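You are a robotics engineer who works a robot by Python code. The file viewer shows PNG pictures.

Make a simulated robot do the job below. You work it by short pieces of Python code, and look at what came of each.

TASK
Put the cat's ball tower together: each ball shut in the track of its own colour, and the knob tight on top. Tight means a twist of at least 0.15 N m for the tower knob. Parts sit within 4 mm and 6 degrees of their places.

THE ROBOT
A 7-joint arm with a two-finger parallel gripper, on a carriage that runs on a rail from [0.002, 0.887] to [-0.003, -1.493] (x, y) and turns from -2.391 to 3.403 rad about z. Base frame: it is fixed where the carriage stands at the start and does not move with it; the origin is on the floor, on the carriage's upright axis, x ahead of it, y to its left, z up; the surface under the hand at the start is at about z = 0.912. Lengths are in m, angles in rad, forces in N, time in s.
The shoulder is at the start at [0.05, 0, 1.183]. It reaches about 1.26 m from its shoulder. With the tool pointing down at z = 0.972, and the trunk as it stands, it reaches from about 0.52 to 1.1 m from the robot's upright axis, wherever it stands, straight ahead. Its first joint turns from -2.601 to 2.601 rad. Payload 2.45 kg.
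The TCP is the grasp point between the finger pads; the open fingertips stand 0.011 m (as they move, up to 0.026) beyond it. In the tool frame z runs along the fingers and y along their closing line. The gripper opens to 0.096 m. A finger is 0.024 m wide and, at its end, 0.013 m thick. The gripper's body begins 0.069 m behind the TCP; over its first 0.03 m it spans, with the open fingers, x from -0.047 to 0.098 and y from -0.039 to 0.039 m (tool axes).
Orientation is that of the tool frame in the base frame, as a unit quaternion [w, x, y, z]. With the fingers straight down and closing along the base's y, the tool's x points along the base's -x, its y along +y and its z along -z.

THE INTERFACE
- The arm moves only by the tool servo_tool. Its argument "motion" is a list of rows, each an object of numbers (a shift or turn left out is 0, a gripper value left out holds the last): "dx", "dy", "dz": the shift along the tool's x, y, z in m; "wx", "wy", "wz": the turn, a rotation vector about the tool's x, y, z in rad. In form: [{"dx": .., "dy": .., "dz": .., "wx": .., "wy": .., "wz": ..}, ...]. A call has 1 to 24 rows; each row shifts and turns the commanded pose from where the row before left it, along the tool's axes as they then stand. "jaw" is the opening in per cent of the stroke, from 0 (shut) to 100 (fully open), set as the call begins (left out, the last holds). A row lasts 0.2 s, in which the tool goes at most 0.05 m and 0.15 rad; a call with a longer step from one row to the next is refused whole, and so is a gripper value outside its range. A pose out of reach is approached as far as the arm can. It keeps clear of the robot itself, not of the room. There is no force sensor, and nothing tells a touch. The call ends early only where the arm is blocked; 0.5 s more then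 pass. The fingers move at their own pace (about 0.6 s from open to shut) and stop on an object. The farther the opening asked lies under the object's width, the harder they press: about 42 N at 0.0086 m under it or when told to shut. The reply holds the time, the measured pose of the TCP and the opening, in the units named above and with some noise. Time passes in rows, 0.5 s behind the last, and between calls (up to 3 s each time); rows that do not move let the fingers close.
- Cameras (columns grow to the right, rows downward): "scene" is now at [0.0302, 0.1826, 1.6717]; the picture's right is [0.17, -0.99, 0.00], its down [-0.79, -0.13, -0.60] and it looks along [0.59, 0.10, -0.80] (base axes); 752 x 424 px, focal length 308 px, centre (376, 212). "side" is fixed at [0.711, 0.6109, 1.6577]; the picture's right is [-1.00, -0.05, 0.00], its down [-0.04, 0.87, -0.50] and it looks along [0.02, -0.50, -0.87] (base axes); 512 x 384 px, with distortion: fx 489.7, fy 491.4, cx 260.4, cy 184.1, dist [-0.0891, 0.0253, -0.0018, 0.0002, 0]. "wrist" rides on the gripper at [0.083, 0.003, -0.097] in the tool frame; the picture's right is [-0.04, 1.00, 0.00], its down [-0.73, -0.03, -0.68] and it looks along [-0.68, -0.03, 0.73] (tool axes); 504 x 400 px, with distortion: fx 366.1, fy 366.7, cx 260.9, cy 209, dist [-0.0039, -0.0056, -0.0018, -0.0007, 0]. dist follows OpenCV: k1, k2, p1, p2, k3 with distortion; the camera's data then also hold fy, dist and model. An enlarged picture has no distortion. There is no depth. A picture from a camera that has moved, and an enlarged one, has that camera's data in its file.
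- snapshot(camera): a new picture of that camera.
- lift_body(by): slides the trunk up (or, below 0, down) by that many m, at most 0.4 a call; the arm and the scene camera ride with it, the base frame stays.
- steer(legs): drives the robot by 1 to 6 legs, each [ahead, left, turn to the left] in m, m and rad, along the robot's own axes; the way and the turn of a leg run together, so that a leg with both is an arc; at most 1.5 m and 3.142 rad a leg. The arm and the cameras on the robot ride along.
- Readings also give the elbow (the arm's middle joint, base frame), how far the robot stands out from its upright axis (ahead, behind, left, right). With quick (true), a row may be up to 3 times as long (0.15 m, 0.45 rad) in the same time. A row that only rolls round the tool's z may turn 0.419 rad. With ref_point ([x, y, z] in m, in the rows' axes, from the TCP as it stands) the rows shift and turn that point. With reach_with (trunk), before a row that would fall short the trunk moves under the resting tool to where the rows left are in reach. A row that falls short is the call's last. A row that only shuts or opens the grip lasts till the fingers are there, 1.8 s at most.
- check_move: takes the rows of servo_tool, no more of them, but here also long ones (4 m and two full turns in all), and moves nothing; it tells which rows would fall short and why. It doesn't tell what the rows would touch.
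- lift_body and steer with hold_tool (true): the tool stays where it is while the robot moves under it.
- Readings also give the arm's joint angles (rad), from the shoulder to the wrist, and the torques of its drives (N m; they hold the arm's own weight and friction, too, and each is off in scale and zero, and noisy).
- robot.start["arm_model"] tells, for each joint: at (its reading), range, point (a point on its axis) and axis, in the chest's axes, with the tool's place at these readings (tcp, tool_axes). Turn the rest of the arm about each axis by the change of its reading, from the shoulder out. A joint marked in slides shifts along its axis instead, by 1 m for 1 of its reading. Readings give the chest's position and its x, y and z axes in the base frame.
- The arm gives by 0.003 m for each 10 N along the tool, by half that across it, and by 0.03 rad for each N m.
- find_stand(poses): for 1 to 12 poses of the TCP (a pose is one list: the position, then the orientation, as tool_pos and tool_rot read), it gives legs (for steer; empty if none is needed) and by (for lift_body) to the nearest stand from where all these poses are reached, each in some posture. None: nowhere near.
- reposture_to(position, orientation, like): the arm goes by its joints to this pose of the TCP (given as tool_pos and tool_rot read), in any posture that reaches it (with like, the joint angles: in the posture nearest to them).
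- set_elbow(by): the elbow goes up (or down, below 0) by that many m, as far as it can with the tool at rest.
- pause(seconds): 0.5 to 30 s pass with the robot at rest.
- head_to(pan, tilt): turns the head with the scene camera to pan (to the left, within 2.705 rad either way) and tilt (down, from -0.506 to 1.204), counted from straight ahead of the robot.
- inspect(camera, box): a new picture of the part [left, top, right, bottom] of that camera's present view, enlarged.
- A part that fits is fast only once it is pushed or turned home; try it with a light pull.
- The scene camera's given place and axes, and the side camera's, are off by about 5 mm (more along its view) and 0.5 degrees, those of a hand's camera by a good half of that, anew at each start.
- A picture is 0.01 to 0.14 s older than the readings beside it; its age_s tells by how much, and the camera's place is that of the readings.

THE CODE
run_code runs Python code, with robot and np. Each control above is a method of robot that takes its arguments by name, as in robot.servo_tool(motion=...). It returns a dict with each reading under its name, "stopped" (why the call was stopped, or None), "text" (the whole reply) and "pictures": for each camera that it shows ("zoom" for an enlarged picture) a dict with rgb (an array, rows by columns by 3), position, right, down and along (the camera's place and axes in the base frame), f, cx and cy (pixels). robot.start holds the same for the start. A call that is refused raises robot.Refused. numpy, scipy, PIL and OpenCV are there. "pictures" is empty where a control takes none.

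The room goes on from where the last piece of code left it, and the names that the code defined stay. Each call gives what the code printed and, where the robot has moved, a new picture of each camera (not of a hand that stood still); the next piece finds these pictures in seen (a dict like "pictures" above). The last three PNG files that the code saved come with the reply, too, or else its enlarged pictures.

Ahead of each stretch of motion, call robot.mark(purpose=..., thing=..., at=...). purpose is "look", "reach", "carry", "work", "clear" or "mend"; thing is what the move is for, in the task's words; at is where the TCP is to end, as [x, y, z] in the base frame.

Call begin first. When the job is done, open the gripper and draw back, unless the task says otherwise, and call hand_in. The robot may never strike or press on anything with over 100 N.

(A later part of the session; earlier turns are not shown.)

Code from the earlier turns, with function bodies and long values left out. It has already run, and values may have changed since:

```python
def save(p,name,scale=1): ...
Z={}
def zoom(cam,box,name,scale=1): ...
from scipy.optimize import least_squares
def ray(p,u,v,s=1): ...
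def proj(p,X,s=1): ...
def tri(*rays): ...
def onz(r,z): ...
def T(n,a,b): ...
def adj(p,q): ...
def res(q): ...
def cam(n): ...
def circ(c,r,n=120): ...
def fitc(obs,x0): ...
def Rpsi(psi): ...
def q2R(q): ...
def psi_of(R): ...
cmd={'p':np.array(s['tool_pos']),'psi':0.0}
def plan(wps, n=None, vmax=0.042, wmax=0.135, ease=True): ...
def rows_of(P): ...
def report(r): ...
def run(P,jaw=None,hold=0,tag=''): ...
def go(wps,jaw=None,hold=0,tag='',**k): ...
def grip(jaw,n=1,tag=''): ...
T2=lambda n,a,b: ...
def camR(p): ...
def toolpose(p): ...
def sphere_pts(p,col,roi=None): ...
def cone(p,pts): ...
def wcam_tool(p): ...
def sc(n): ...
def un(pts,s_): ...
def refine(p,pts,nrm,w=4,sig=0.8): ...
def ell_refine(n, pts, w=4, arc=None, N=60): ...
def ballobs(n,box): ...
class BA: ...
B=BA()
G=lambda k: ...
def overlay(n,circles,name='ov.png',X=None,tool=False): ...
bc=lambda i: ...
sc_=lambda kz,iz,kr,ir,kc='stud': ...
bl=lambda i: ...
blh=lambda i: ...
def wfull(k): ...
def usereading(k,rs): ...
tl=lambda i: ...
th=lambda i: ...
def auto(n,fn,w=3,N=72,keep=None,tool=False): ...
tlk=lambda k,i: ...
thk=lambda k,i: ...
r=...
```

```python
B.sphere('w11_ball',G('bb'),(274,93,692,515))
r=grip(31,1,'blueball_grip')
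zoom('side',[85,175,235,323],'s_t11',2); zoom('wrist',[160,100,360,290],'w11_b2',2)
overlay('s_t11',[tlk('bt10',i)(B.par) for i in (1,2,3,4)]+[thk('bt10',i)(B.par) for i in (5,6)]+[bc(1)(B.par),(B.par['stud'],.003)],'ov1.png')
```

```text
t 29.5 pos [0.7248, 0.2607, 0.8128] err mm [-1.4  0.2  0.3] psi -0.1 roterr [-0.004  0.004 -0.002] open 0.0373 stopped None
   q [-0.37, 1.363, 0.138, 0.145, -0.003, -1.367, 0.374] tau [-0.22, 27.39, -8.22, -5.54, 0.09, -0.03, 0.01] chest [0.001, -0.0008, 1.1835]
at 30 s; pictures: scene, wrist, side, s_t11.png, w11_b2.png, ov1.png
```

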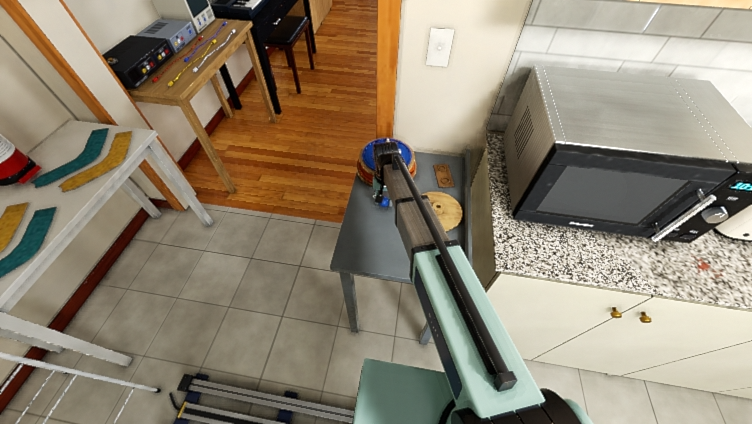

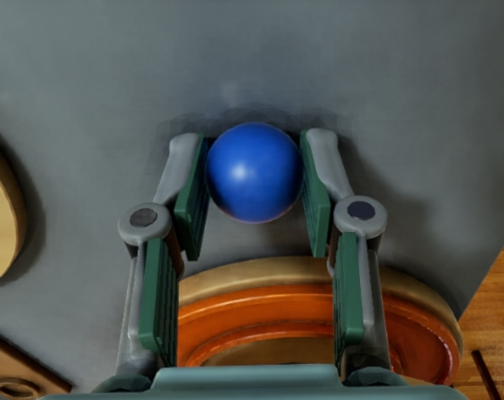

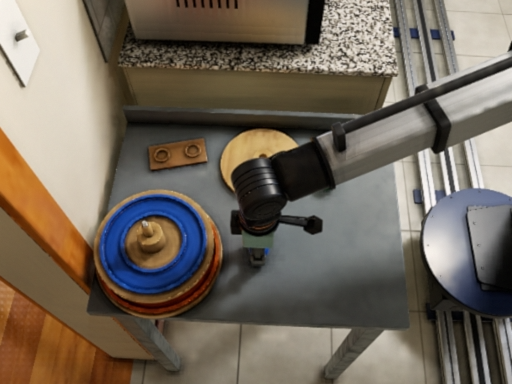

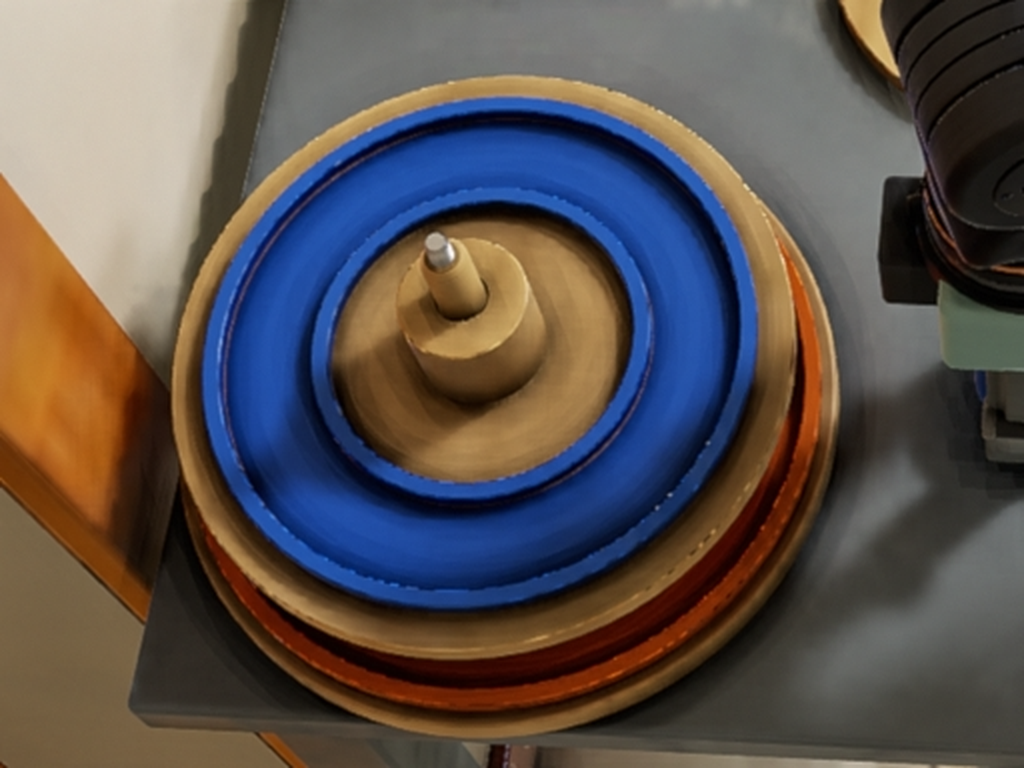

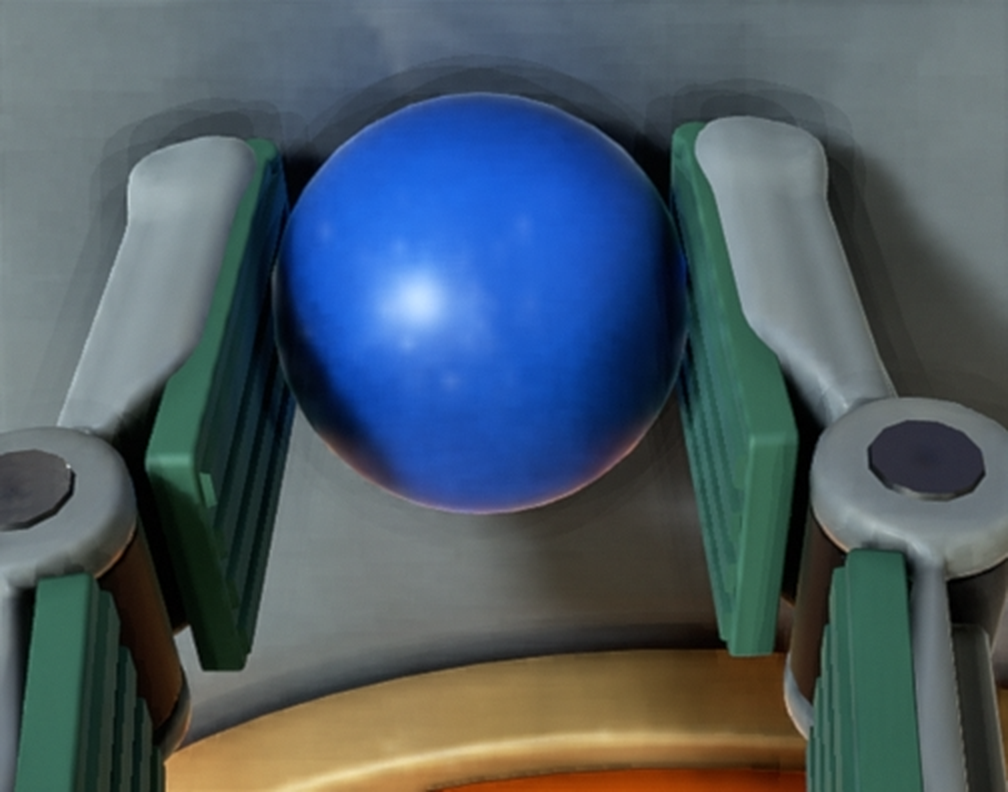

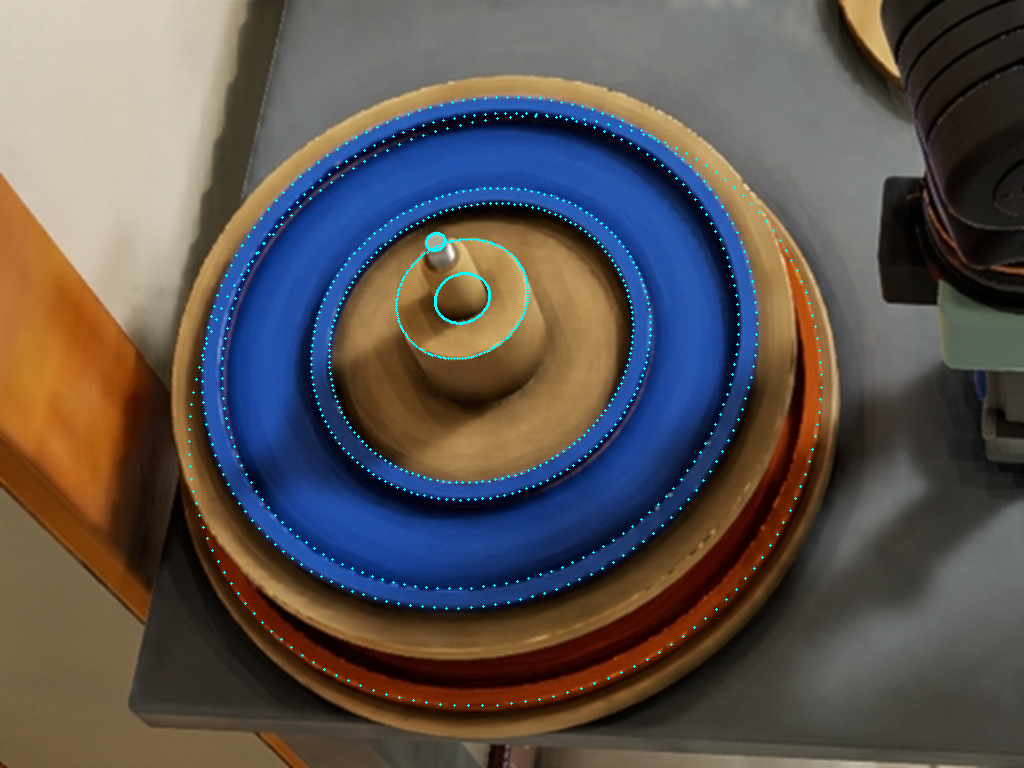

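```python
robot.mark(purpose='carry',thing='blue ball',at=[0.841,0.278,0.880])
r=go([(0.732,0.2615,0.86,0),(0.77,0.268,0.903,0),(0.825,0.276,0.908,0),(0.840,0.2775,0.895,0),(0.841,0.2775,0.8805,0)],vmax=0.022,tag='blueball_place')
wfull('w12'); usereading('w12',[r]); overlay('w12',[tlk('bt10',i)(B.par) for i in (1,2,3,4)],'ov1.png')
zoom('side',[110,190,230,300],'s_t12',2)
```

```text
t 32.3 pos [0.8408, 0.2758, 0.8809] err mm [-0.2 -1.7  0.4] psi -0.2 roterr [-0.006 -0.004 -0.004] open 0.0373 stopped None
   q [-0.337, 1.468, 0.187, 0.194, -0.003, -1.466, 0.34] tau [0.1, 30.96, -3.19, -2.51, 0.1, 0.05, 0.01] chest [0.0009, -0.0008, 1.1835]
w12 cam-derived tcp [0.8424 0.2775 0.8793] err [ 1.4  0.  -1.2] tilt [ 0.0001 -0.0047 -0.0031]
at 32 s; pictures: scene, wrist, side, ov1.png, s_t12.png
```

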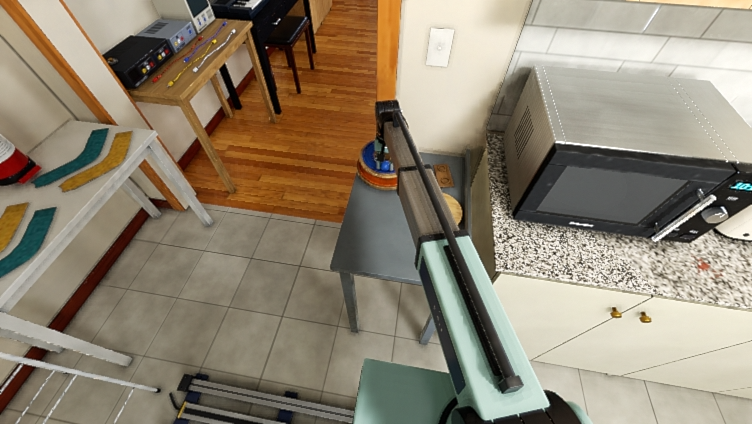

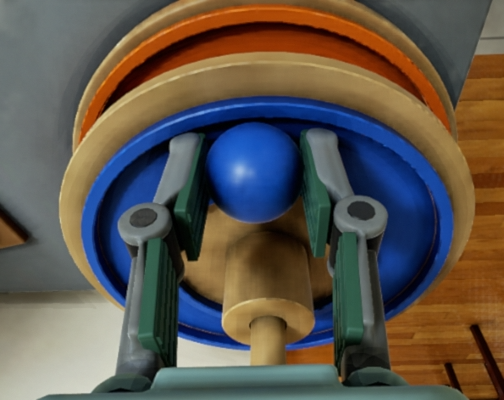

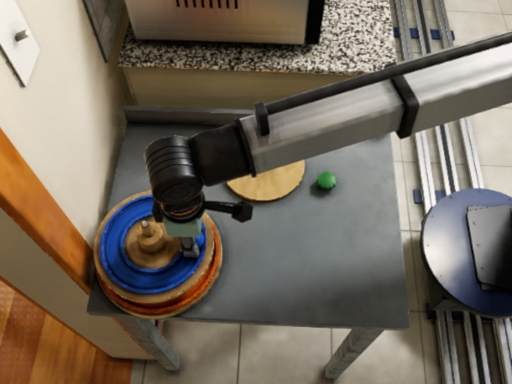

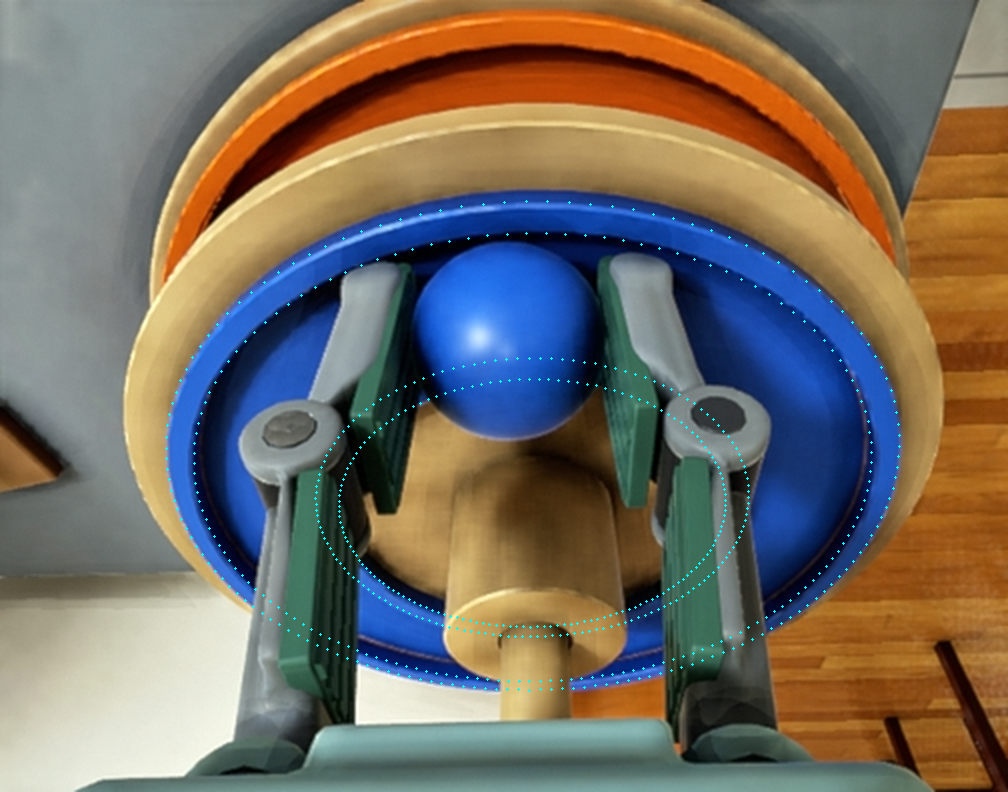

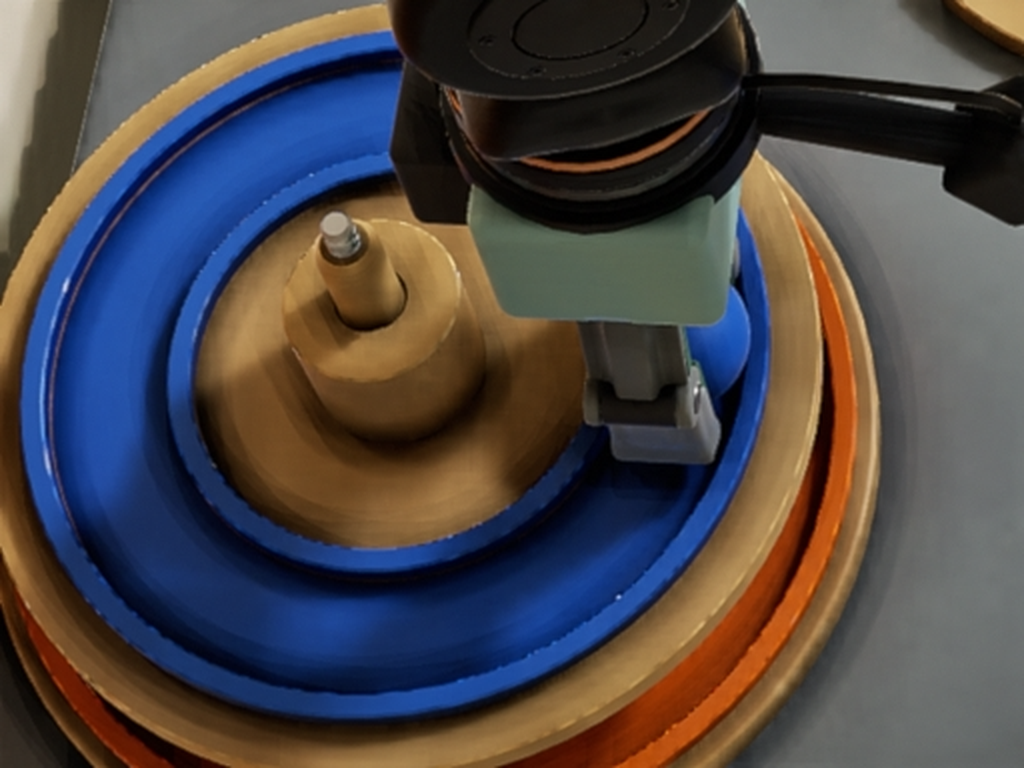

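```python
robot.mark(purpose='clear',thing='blue ball',at=[0.835,0.275,0.92])
r=grip(56,1,'blueball_release')
robot.mark(purpose='reach',thing='lid',at=[0.726,0.066,0.817])
r=go([(0.838,0.277,0.916,0),(0.81,0.235,0.935,0),(0.755,0.125,0.905,0),(0.729,0.072,0.862,0),(0.7263,0.0662,0.8178,0)],jaw=68,vmax=0.032,tag='at_lid')
wfull('w13'); usereading('w13',[r]); zoom('wrist',[160,100,360,290],'w13_hub',2)
zoom('side',[85,175,235,323],'s_t13',2)
```

```text
t 33.1 pos [0.8408, 0.2757, 0.8808] err mm [-0.2 -1.8  0.3] psi -0.2 roterr [-0.006 -0.004 -0.004] open 0.0536 stopped None
   q [-0.337, 1.468, 0.187, 0.194, -0.003, -1.464, 0.34] tau [-0.46, 31.83, -3.94, -2.88, 0.09, -0.03, 0.03] chest [0.001, -0.0008, 1.1835]
t 36.2 pos [0.7253, 0.0672, 0.8186] err mm [-1.   1.   0.8] psi -0.2 roterr [-0.006 -0.004 -0.004] open 0.0648 stopped None
   q [-0.098, 1.356, 0.113, 0.12, -0.003, -1.353, 0.101] tau [-0.61, 25.19, -8.26, -5.67, 0.08, 0.05, 0.03] chest [0.001, -0.0008, 1.1835]
w13 cam-derived tcp [0.7267 0.066  0.8184] err [ 0.4 -0.2  0.6] tilt [ 0.0005 -0.0054 -0.0032]
at 36 s; pictures: scene, wrist, side, w13_hub.png, s_t13.png
```

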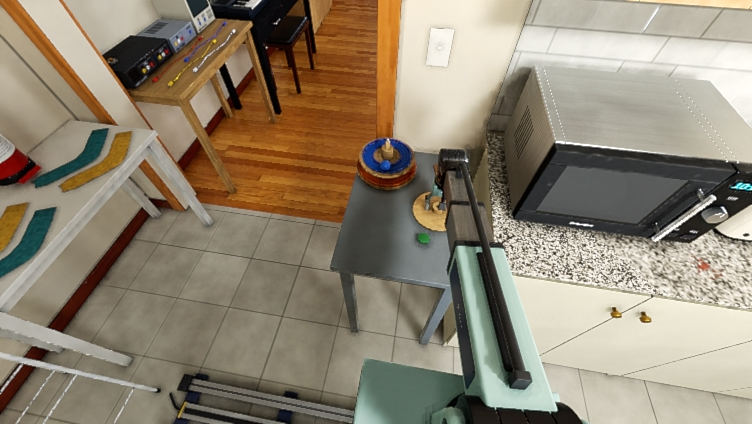

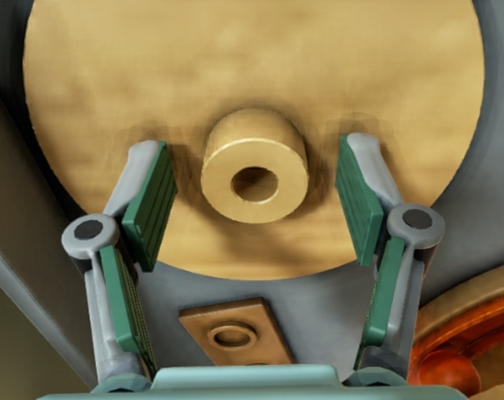

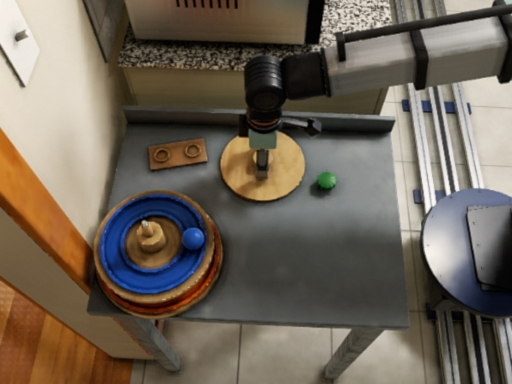

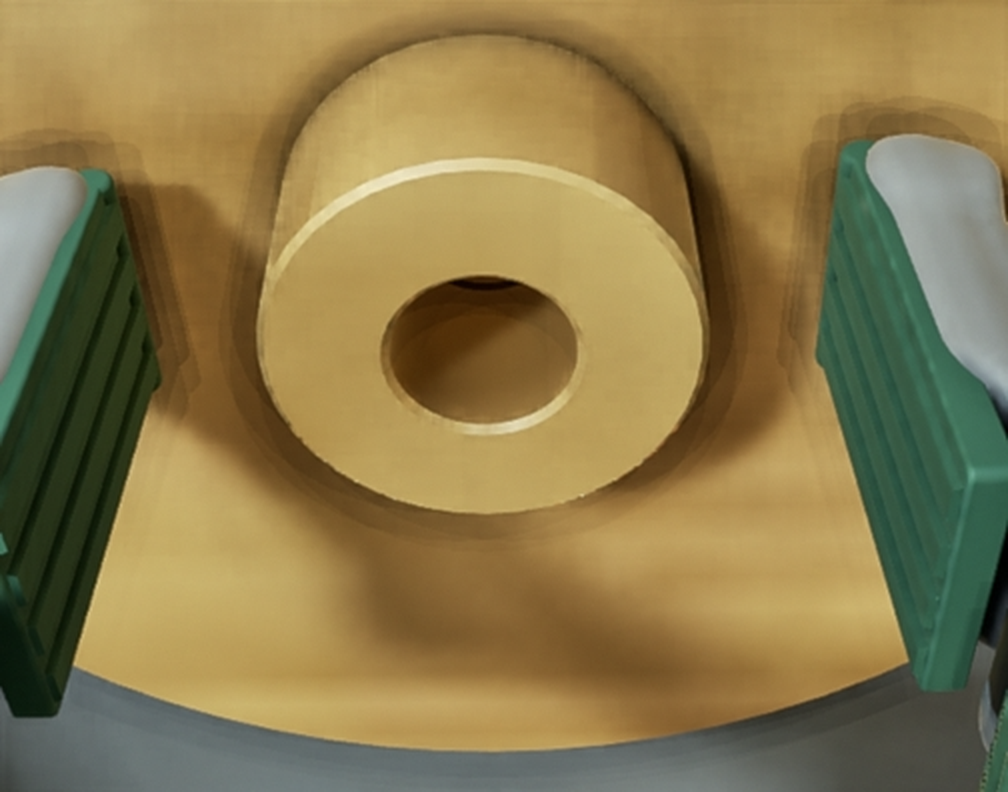

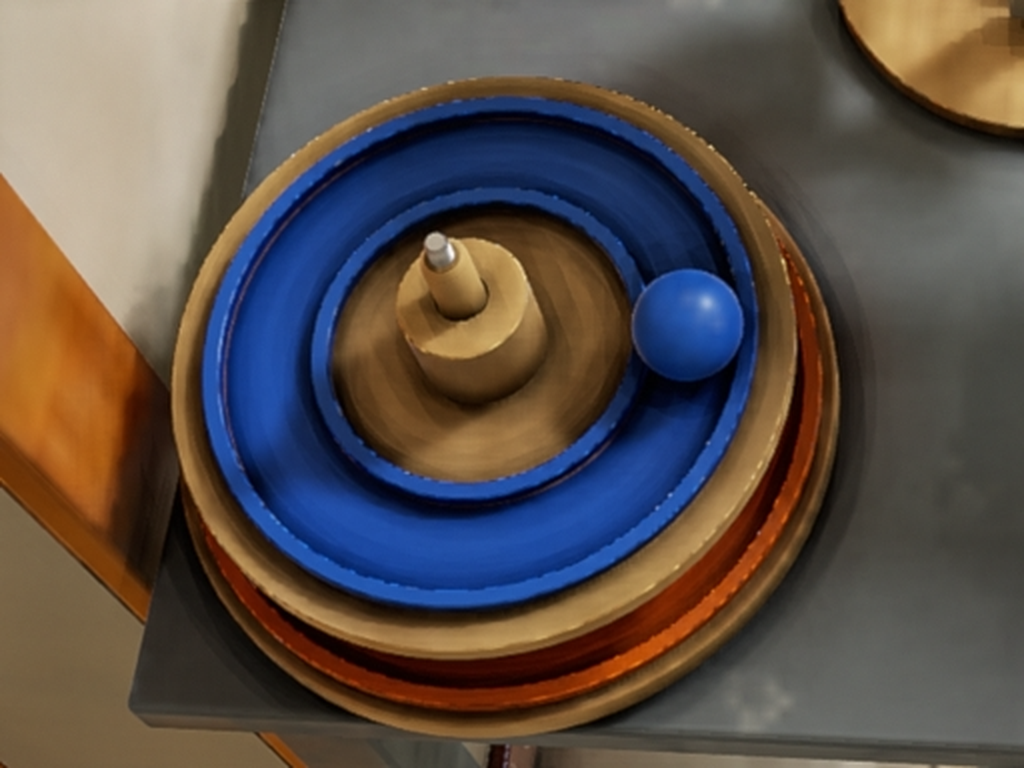

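```python
B.add('ld',[.0199,.009,.022,.0878])
lh=lambda k,i:(lambda X:(X[k],X['ld'][i])); lrim=lambda k:(lambda X:(X[k]-[0,0,X['ld'][2]],X['ld'][3]))
B.circle('w13_hub',lh('lh',1),[(381,352),(586,352),(482,273),(486,435),(411,296),(555,296),(412,410),(558,409)],1.5)
B.circle('w13_hub',lh('lh',0),[(259,335),(708,335),(480,161),(488,514)],2)
B.circle('w13_hub',lrim('lh'),[(74,665),(490,751),(908,662)],1.5)
B.circle('s_lid',lrim('lh'),[(45,390),(706,400),(375,117),(375,678)],1); B.circle('c_lid',lrim('lh'),[(299,235),(779,275),(510,64),(565,445)],1)
B.point('s_t13',G('stud'),(435,241),.8)
B.solve(show=False); print({k:B.par[k] for k in('stud','bt10','lh','ld','kn','wrist')})
p,R=B.tool('w13',B.par); off=R.T@(B.par['lh']-p); print('hub in tool',off,p)
assert np.abs(off[:2]).max()<0.002
r=grip(22,1,'lid_grip')
robot.mark(purpose='carry',thing='lid',at=[0.914,0.278,0.926])
r=go([(0.728,0.069,0.86,0),(0.765,0.11,0.945,0),(0.84,0.195,0.985,0),(0.90,0.263,0.984,0),(0.9132,0.278,0.977,0)],vmax=0.028,tag='lid_above_post')
wfull('w14'); usereading('w14',[r]); zoom('wrist',[160,100,360,290],'w14_hub',2)
zoom('side',[60,150,235,323],'s_t14',2); zoom('scene',[364,116,414,156],'c_t14',1.5)
```

```text
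{'stud': array([0.914 , 0.2787, 0.9292]), 'bt10': array([0.9138, 0.2791, 0.8862]), 'lh': array([0.7263, 0.0667, 0.8099]), 'ld': array([0.0198, 0.0091, 0.0224, 0.0879]), 'kn': array([0.5948, 0.107 , 0.7983]), 'wrist': array([ 0.001 ,  0.0024,  0.0004, -0.0056,  0.0074,  0.0001])}
hub in tool [-0.0002  0.0002  0.0087] [0.7261 0.0665 0.8187]
t 37.2 pos [0.7252, 0.0672, 0.8186] err mm [-1.1  1.   0.8] psi -0.2 roterr [-0.004 -0.004 -0.004] open 0.0399 stopped None
   q [-0.098, 1.356, 0.113, 0.12, -0.003, -1.353, 0.101] tau [-0.53, 25.45, -7.64, -5.4, -0.01, -0.07, 0.05] chest [0.001, -0.0008, 1.1835]
t 40.9 pos [0.9126, 0.2762, 0.9775] err mm [-0.6 -1.8  0.5] psi -0.1 roterr [ 0.004  0.    -0.002] open 0.0399 stopped None
   q [-0.309, 1.585, 0.22, 0.225, 0.003, -1.583, 0.312] tau [-0.41, 36.01, 0.47, -0.25, 0.15, 0.06, 0.03] chest [0.0012, -0.0007, 1.1835]
w14 cam-derived tcp [0.913  0.2764 0.9785] err [-0.2 -1.6  1.5] tilt [ 0.0061 -0.0013 -0.0035]
at 41 s; pictures: scene, wrist, side, w14_hub.png, s_t14.png, c_t14.png
```

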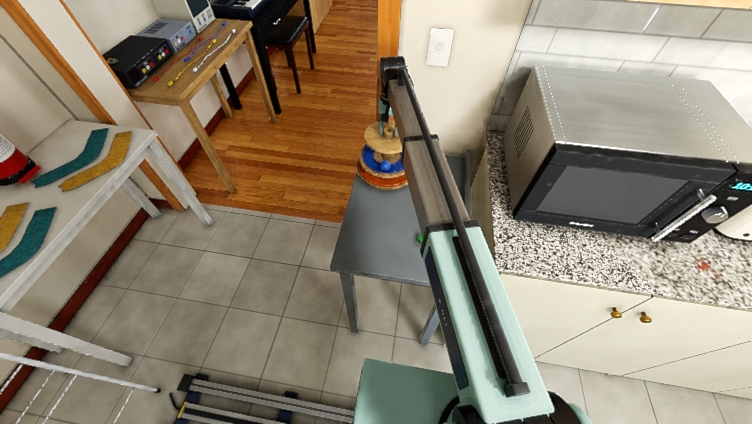

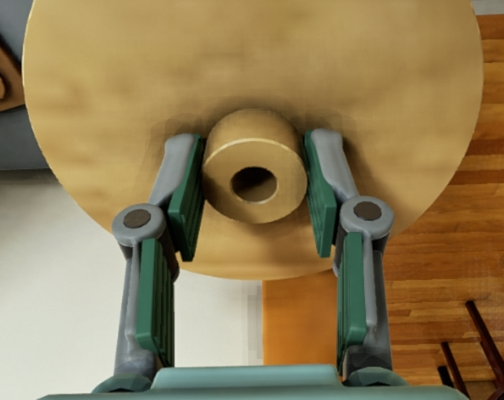

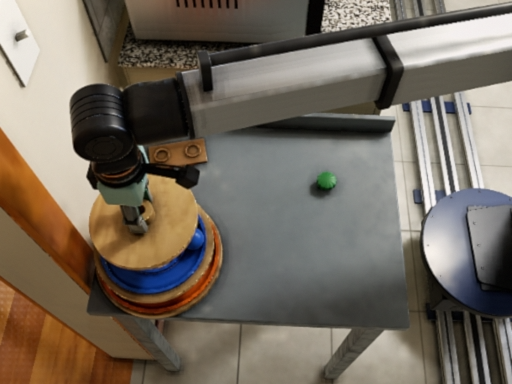

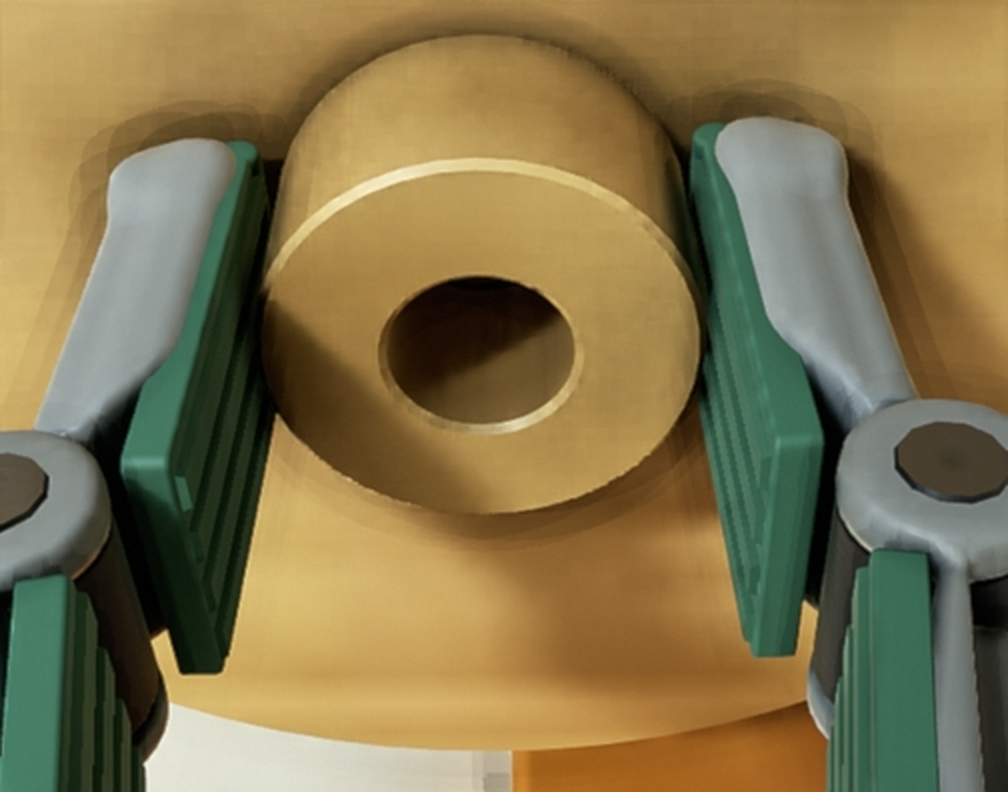

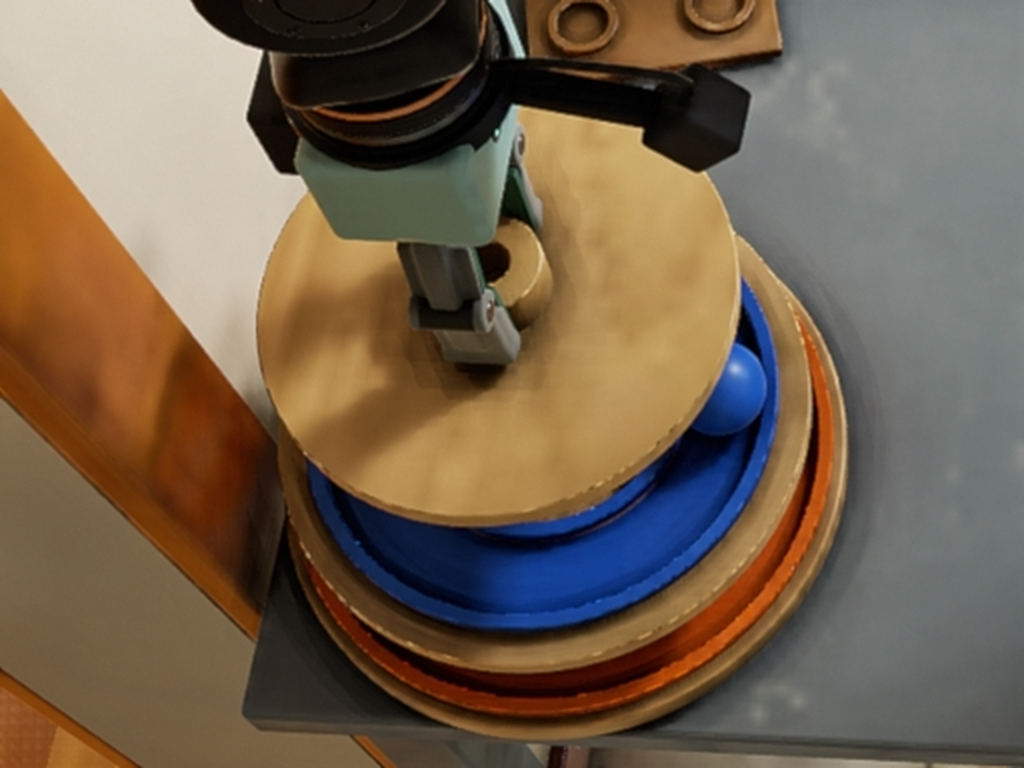

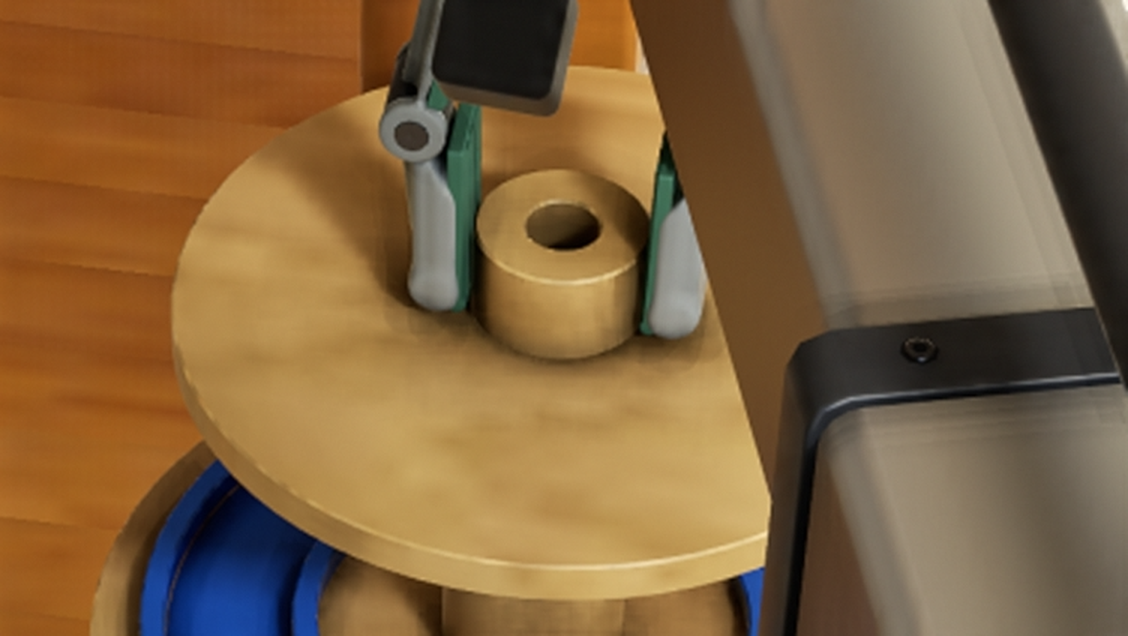

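```python
B.add('l14',[.913,.277,.969])
B.circle('w14_hub',lh('l14',1),[(378,352),(585,352),(481,273),(485,435),(409,296),(554,296),(410,410),(557,409)],1.5)
B.circle('w14_hub',lrim('l14'),[(170,703),(490,750),(808,702)],1.5)
B.circle('c_t14',lh('l14',1),[(524,225),(602,226),(563,200),(564,250)],1.2)
B.circle('c_t14',lh('l14',0),[(477,225),(565,170),(565,282)],1.5)
B.circle('c_t14',lrim('l14'),[(173,305),(570,565),(600,68),(300,489)],1.5)
B.circle('s_t14',lrim('l14'),[(258,320),(739,275),(480,519),(305,195),(710,172)],1)
B.solve(show=False); p,R=B.tool('w14',B.par); print(p,'hole - stud',B.par['l14']-B.par['stud'],'in tool',R.T@(B.par['l14']-p))
overlay('s_t14',[lrim('l14')(B.par),lh('l14',0)(B.par),lh('l14',1)(B.par),tlk('bt10',1)(B.par)],'ov1.png')
overlay('c_t14',[lrim('l14')(B.par),lh('l14',0)(B.par),lh('l14',1)(B.par),tlk('bt10',1)(B.par),tlk('bt10',4)(B.par)],'ov2.png')
```

```text
[0.9125 0.2761 0.9781] hole - stud [-0.0018 -0.0024  0.0404] in tool [0.0002 0.0001 0.0082]
at 41 s; pictures: ov1.png, ov2.png
```

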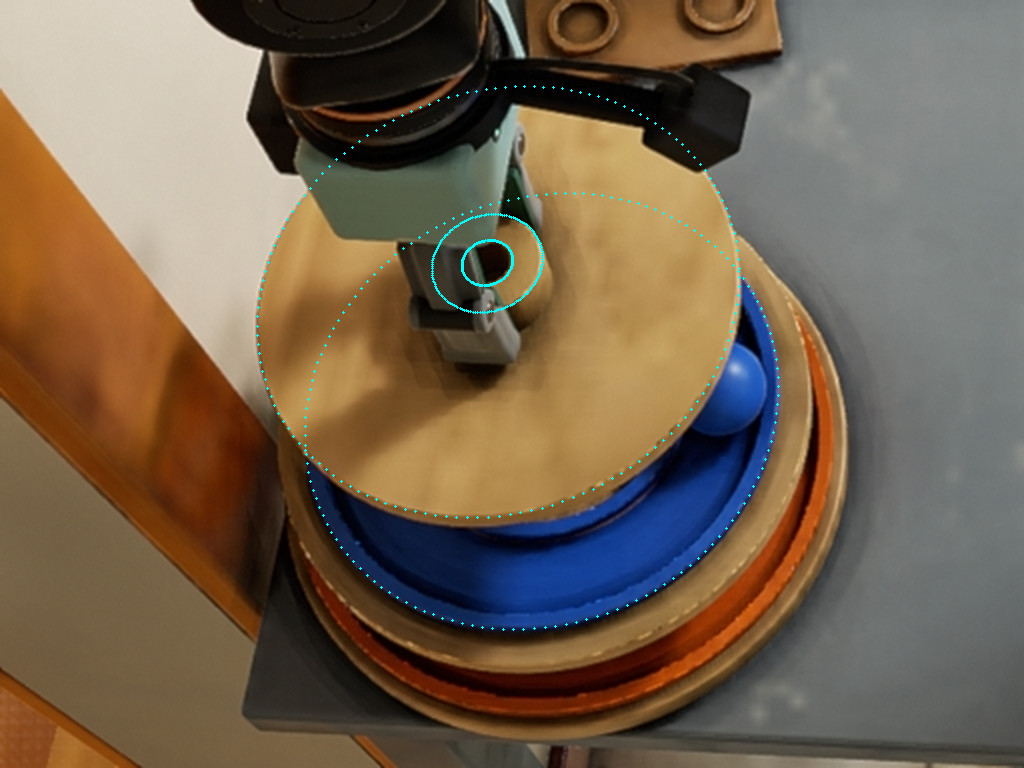

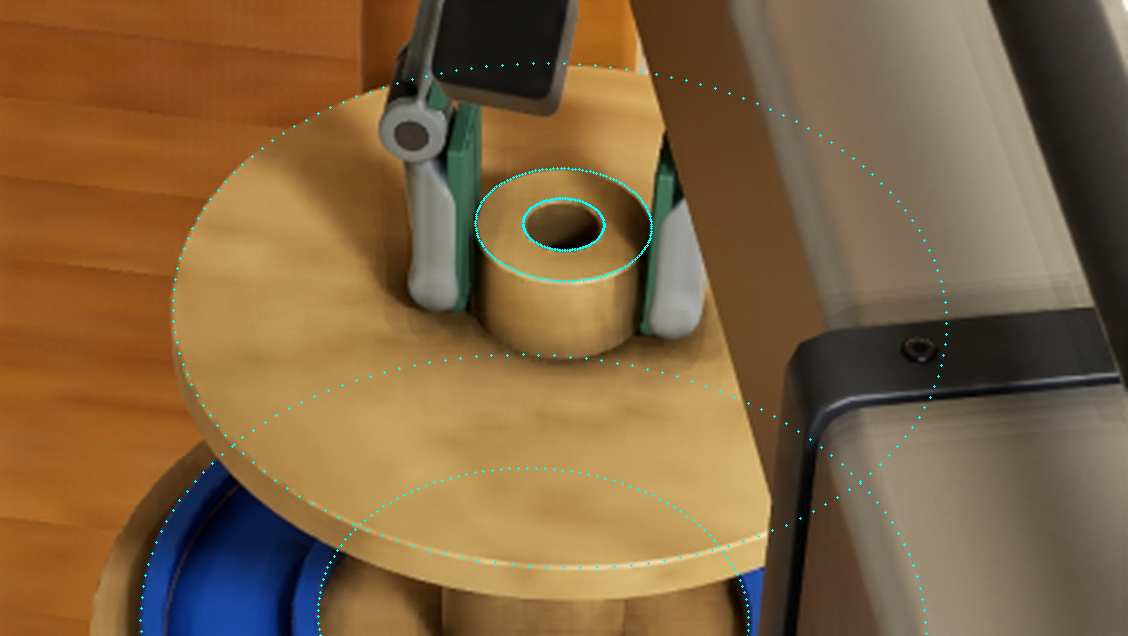

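```python
r=go([(0.9142,0.2792,0.969,0),(0.9142,0.2792,0.950,0)],n=6,tag='lid_enter')
if r['joint torques'][1]>31 and r['tool_pos'][2]-cmd['p'][2]<0.0045 and not r['stopped']:
    dy=float(np.clip(r['joint torques'][0]+0.3,-5,5))*0.0002
    r=go([(0.9140,0.2792+dy,0.9245,0)],n=4,tag='lid_down')
wfull('w15'); usereading('w15',[r]); zoom('side',[70,150,235,323],'s_t15',2); zoom('scene',[350,120,420,195],'c_t15',1.5); zoom('wrist',[160,100,360,290],'w15_hub',2)
```

```text
t 42.3 pos [0.9141, 0.2788, 0.9516] err mm [-0.1 -0.4  1.6] psi 0.0 roterr [0.002 0.002 0.   ] open 0.0399 stopped None
   q [-0.312, 1.555, 0.222, 0.227, 0.002, -1.555, 0.314] tau [-0.67, 36.21, 1.01, 0.24, 0.27, 0.45, -0.03] chest [0.001, -0.0009, 1.1835]
t 43.2 pos [0.9133, 0.2787, 0.9283] err mm [-0.7 -0.4  3.8] psi -0.1 roterr [ 0.002 -0.002 -0.002] open 0.0399 stopped None
   q [-0.312, 1.527, 0.222, 0.227, 0.0, -1.525, 0.316] tau [-1.78, 31.21, -0.9, -1.0, 0.35, 0.17, 0.07] chest [0.0007, -0.001, 1.1836]
w15 cam-derived tcp [0.9145 0.2792 0.9275] err [0.5 0.  3. ] tilt [ 0.0032 -0.0016 -0.0043]
at 43 s; pictures: scene, wrist, side, s_t15.png, c_t15.png, w15_hub.png
```

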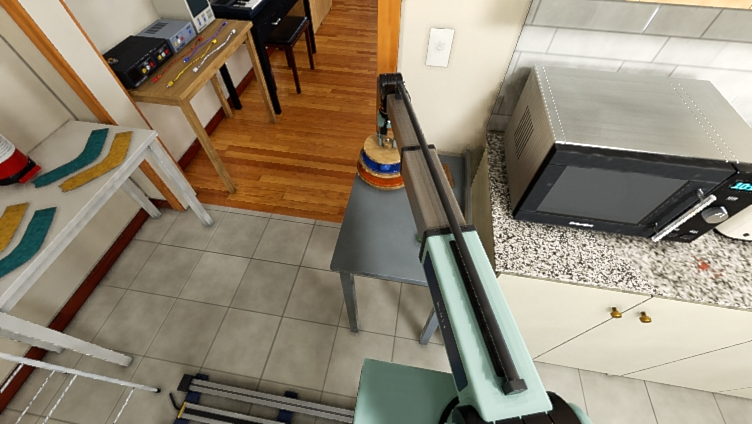

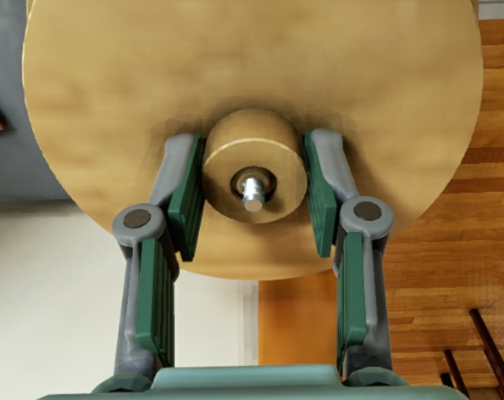

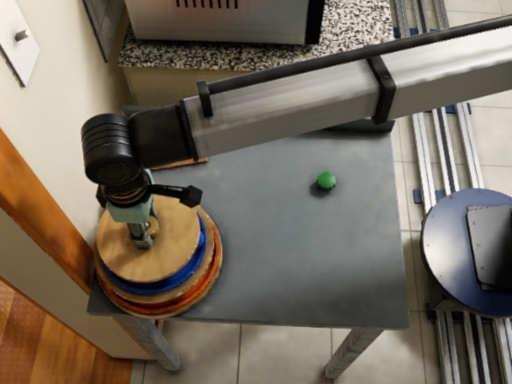

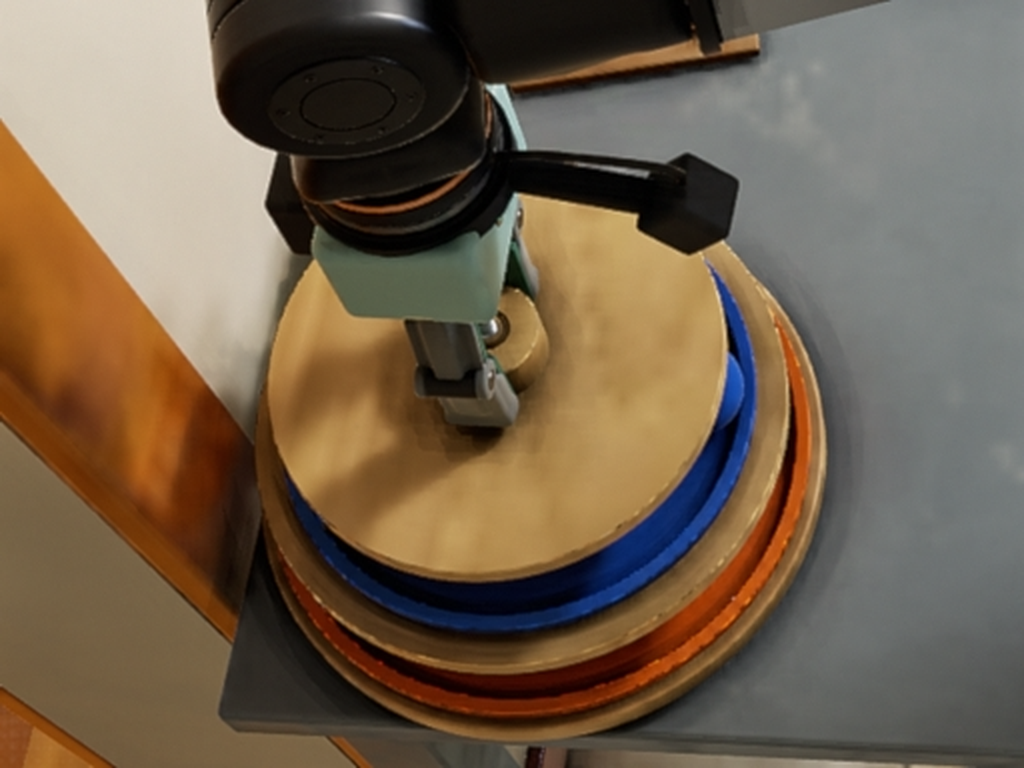

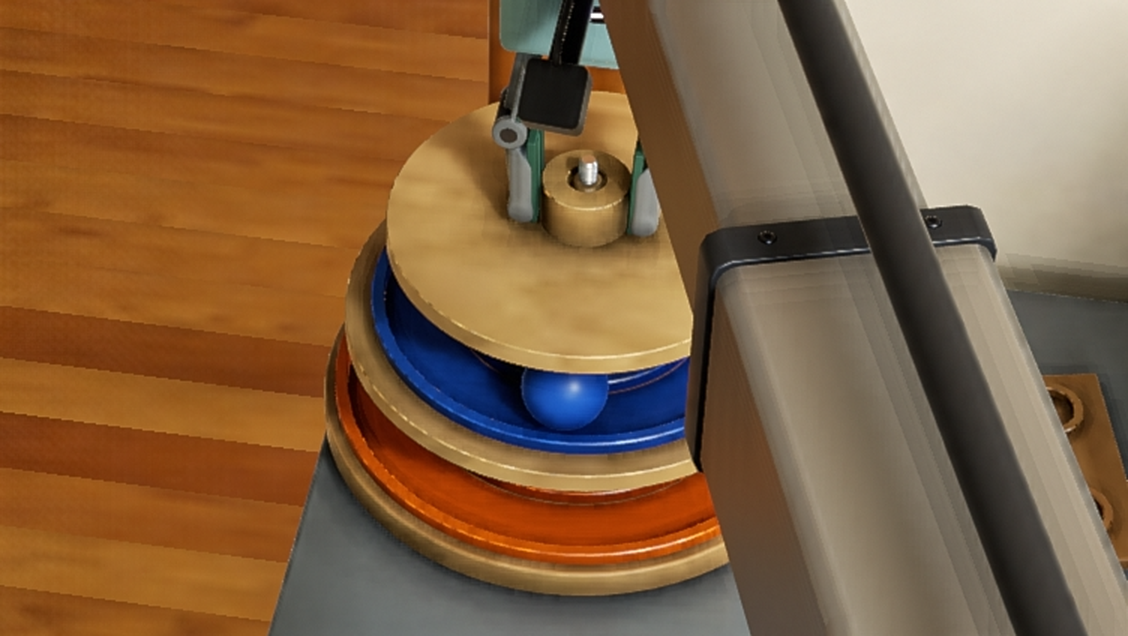

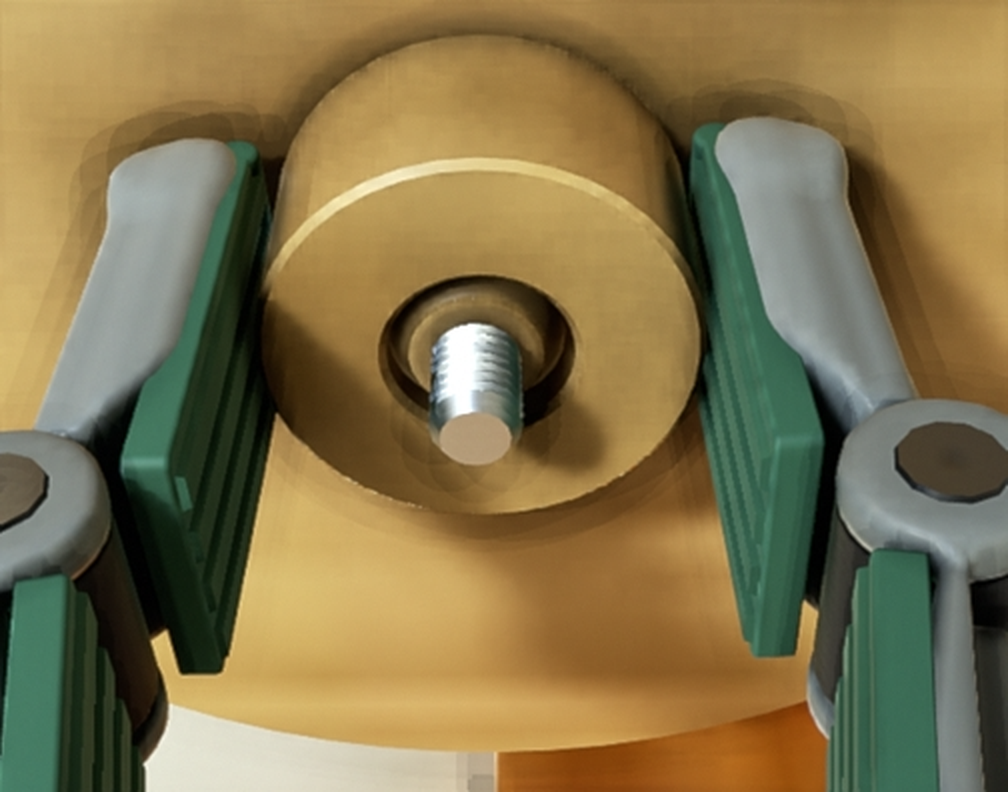

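```python
B.add('l15',[.914,.279,.918]); B.circle('w15_hub',lh('l15',1),[(378,352),(585,352),(481,273),(409,296),(554,296),(410,410),(557,409)],1.5); B.circle('w15_hub',lrim('l15'),[(170,703),(490,751),(808,702)],1.5)
B.point('w15_hub',G('stud'),(474,439),1.5); B.circle('s_t15',lrim('l15'),[(269,390),(727,350),(490,576)],1); B.circle('c_t15',lrim('l15'),[(388,215),(585,357)],1.5)
B.solve(show=False); print({k:B.par[k] for k in('stud','bt10','l15','kn')})
zoom('side',[300,160,355,202],'s_knob2',2); zoom('scene',[404,224,444,254],'c_knob2',1.5)
c=sphere_pts(Z['s_knob2'],'green'); cm=B.cam('s_knob2'); Pk=np.array([onz(ray(cm,u,v),B.par['kn'][2]) for u,v in c])
m=c[:,1]<np.median(c[:,1])-5
def fk(x):
    d=Pk[m,:2]-x[:2]; return (np.hypot(*d.T)-x[2]-x[3]*np.cos(12*(np.arctan2(d[:,1],d[:,0])-x[4])))*1000
o=least_squares(fk,[.595,.107,.019,.0006,0.05]); print('knob',o.x,'lobe deg',np.degrees(o.x[4])%30,np.std(o.fun))
# camera housing and wall
for uv in ((738,185),(727,240),(690,153)): print('cam housing',onz(ray(B.cam('s_t15'),*uv,2),0.9275+0.10)-[.914,.279,0])
rd=ray(B.cam('w10_post'),515,600,2); print('casing edge',tri(rd,ray(B.cam('s_t15'),100,265,2)), [rd[0]+rd[1]*(x-rd[0][0])/rd[1][0] for x in (1.035,1.05)])
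for uv in ((0,120),(130,300),(245,435)): o_,d_=ray(B.cam('s_t15'),*uv,2); print([o_+d_*(x-o_[0])/d_[0] for x in (1.03,1.04,1.05)])
```

```text
{'stud': array([0.9142, 0.2786, 0.9296]), 'bt10': array([0.914 , 0.279 , 0.8864]), 'l15': array([0.9137, 0.2793, 0.9192]), 'kn': array([0.5947, 0.107 , 0.7984])}
knob [0.5949 0.1182 0.0255 0.0028 0.1456] lobe deg 8.343427921694918 3.934540666060369
cam housing [-0.105  -0.0075  1.0275]
cam housing [-0.1035  0.0133  1.0275]
cam housing [-0.0876 -0.0191  1.0275]
casing edge (array([1.0864, 0.2528, 0.8538]), [0.02404653395639763, 0.024046533956397564]) [array([1.035 , 0.2748, 0.8661]), array([1.05  , 0.2741, 0.8581])]
[array([1.03  , 0.29  , 1.0849]), array([1.04  , 0.2798, 1.067 ]), array([1.05  , 0.2697, 1.049 ])]
[array([1.03  , 0.2942, 0.9658]), array([1.04  , 0.2841, 0.9441]), array([1.05  , 0.2741, 0.9224])]
[array([1.03  , 0.2908, 0.8311]), array([1.04  , 0.2807, 0.8051]), array([1.05  , 0.2706, 0.7791])]
at 43 s; pictures: s_knob2.png, c_knob2.png
```

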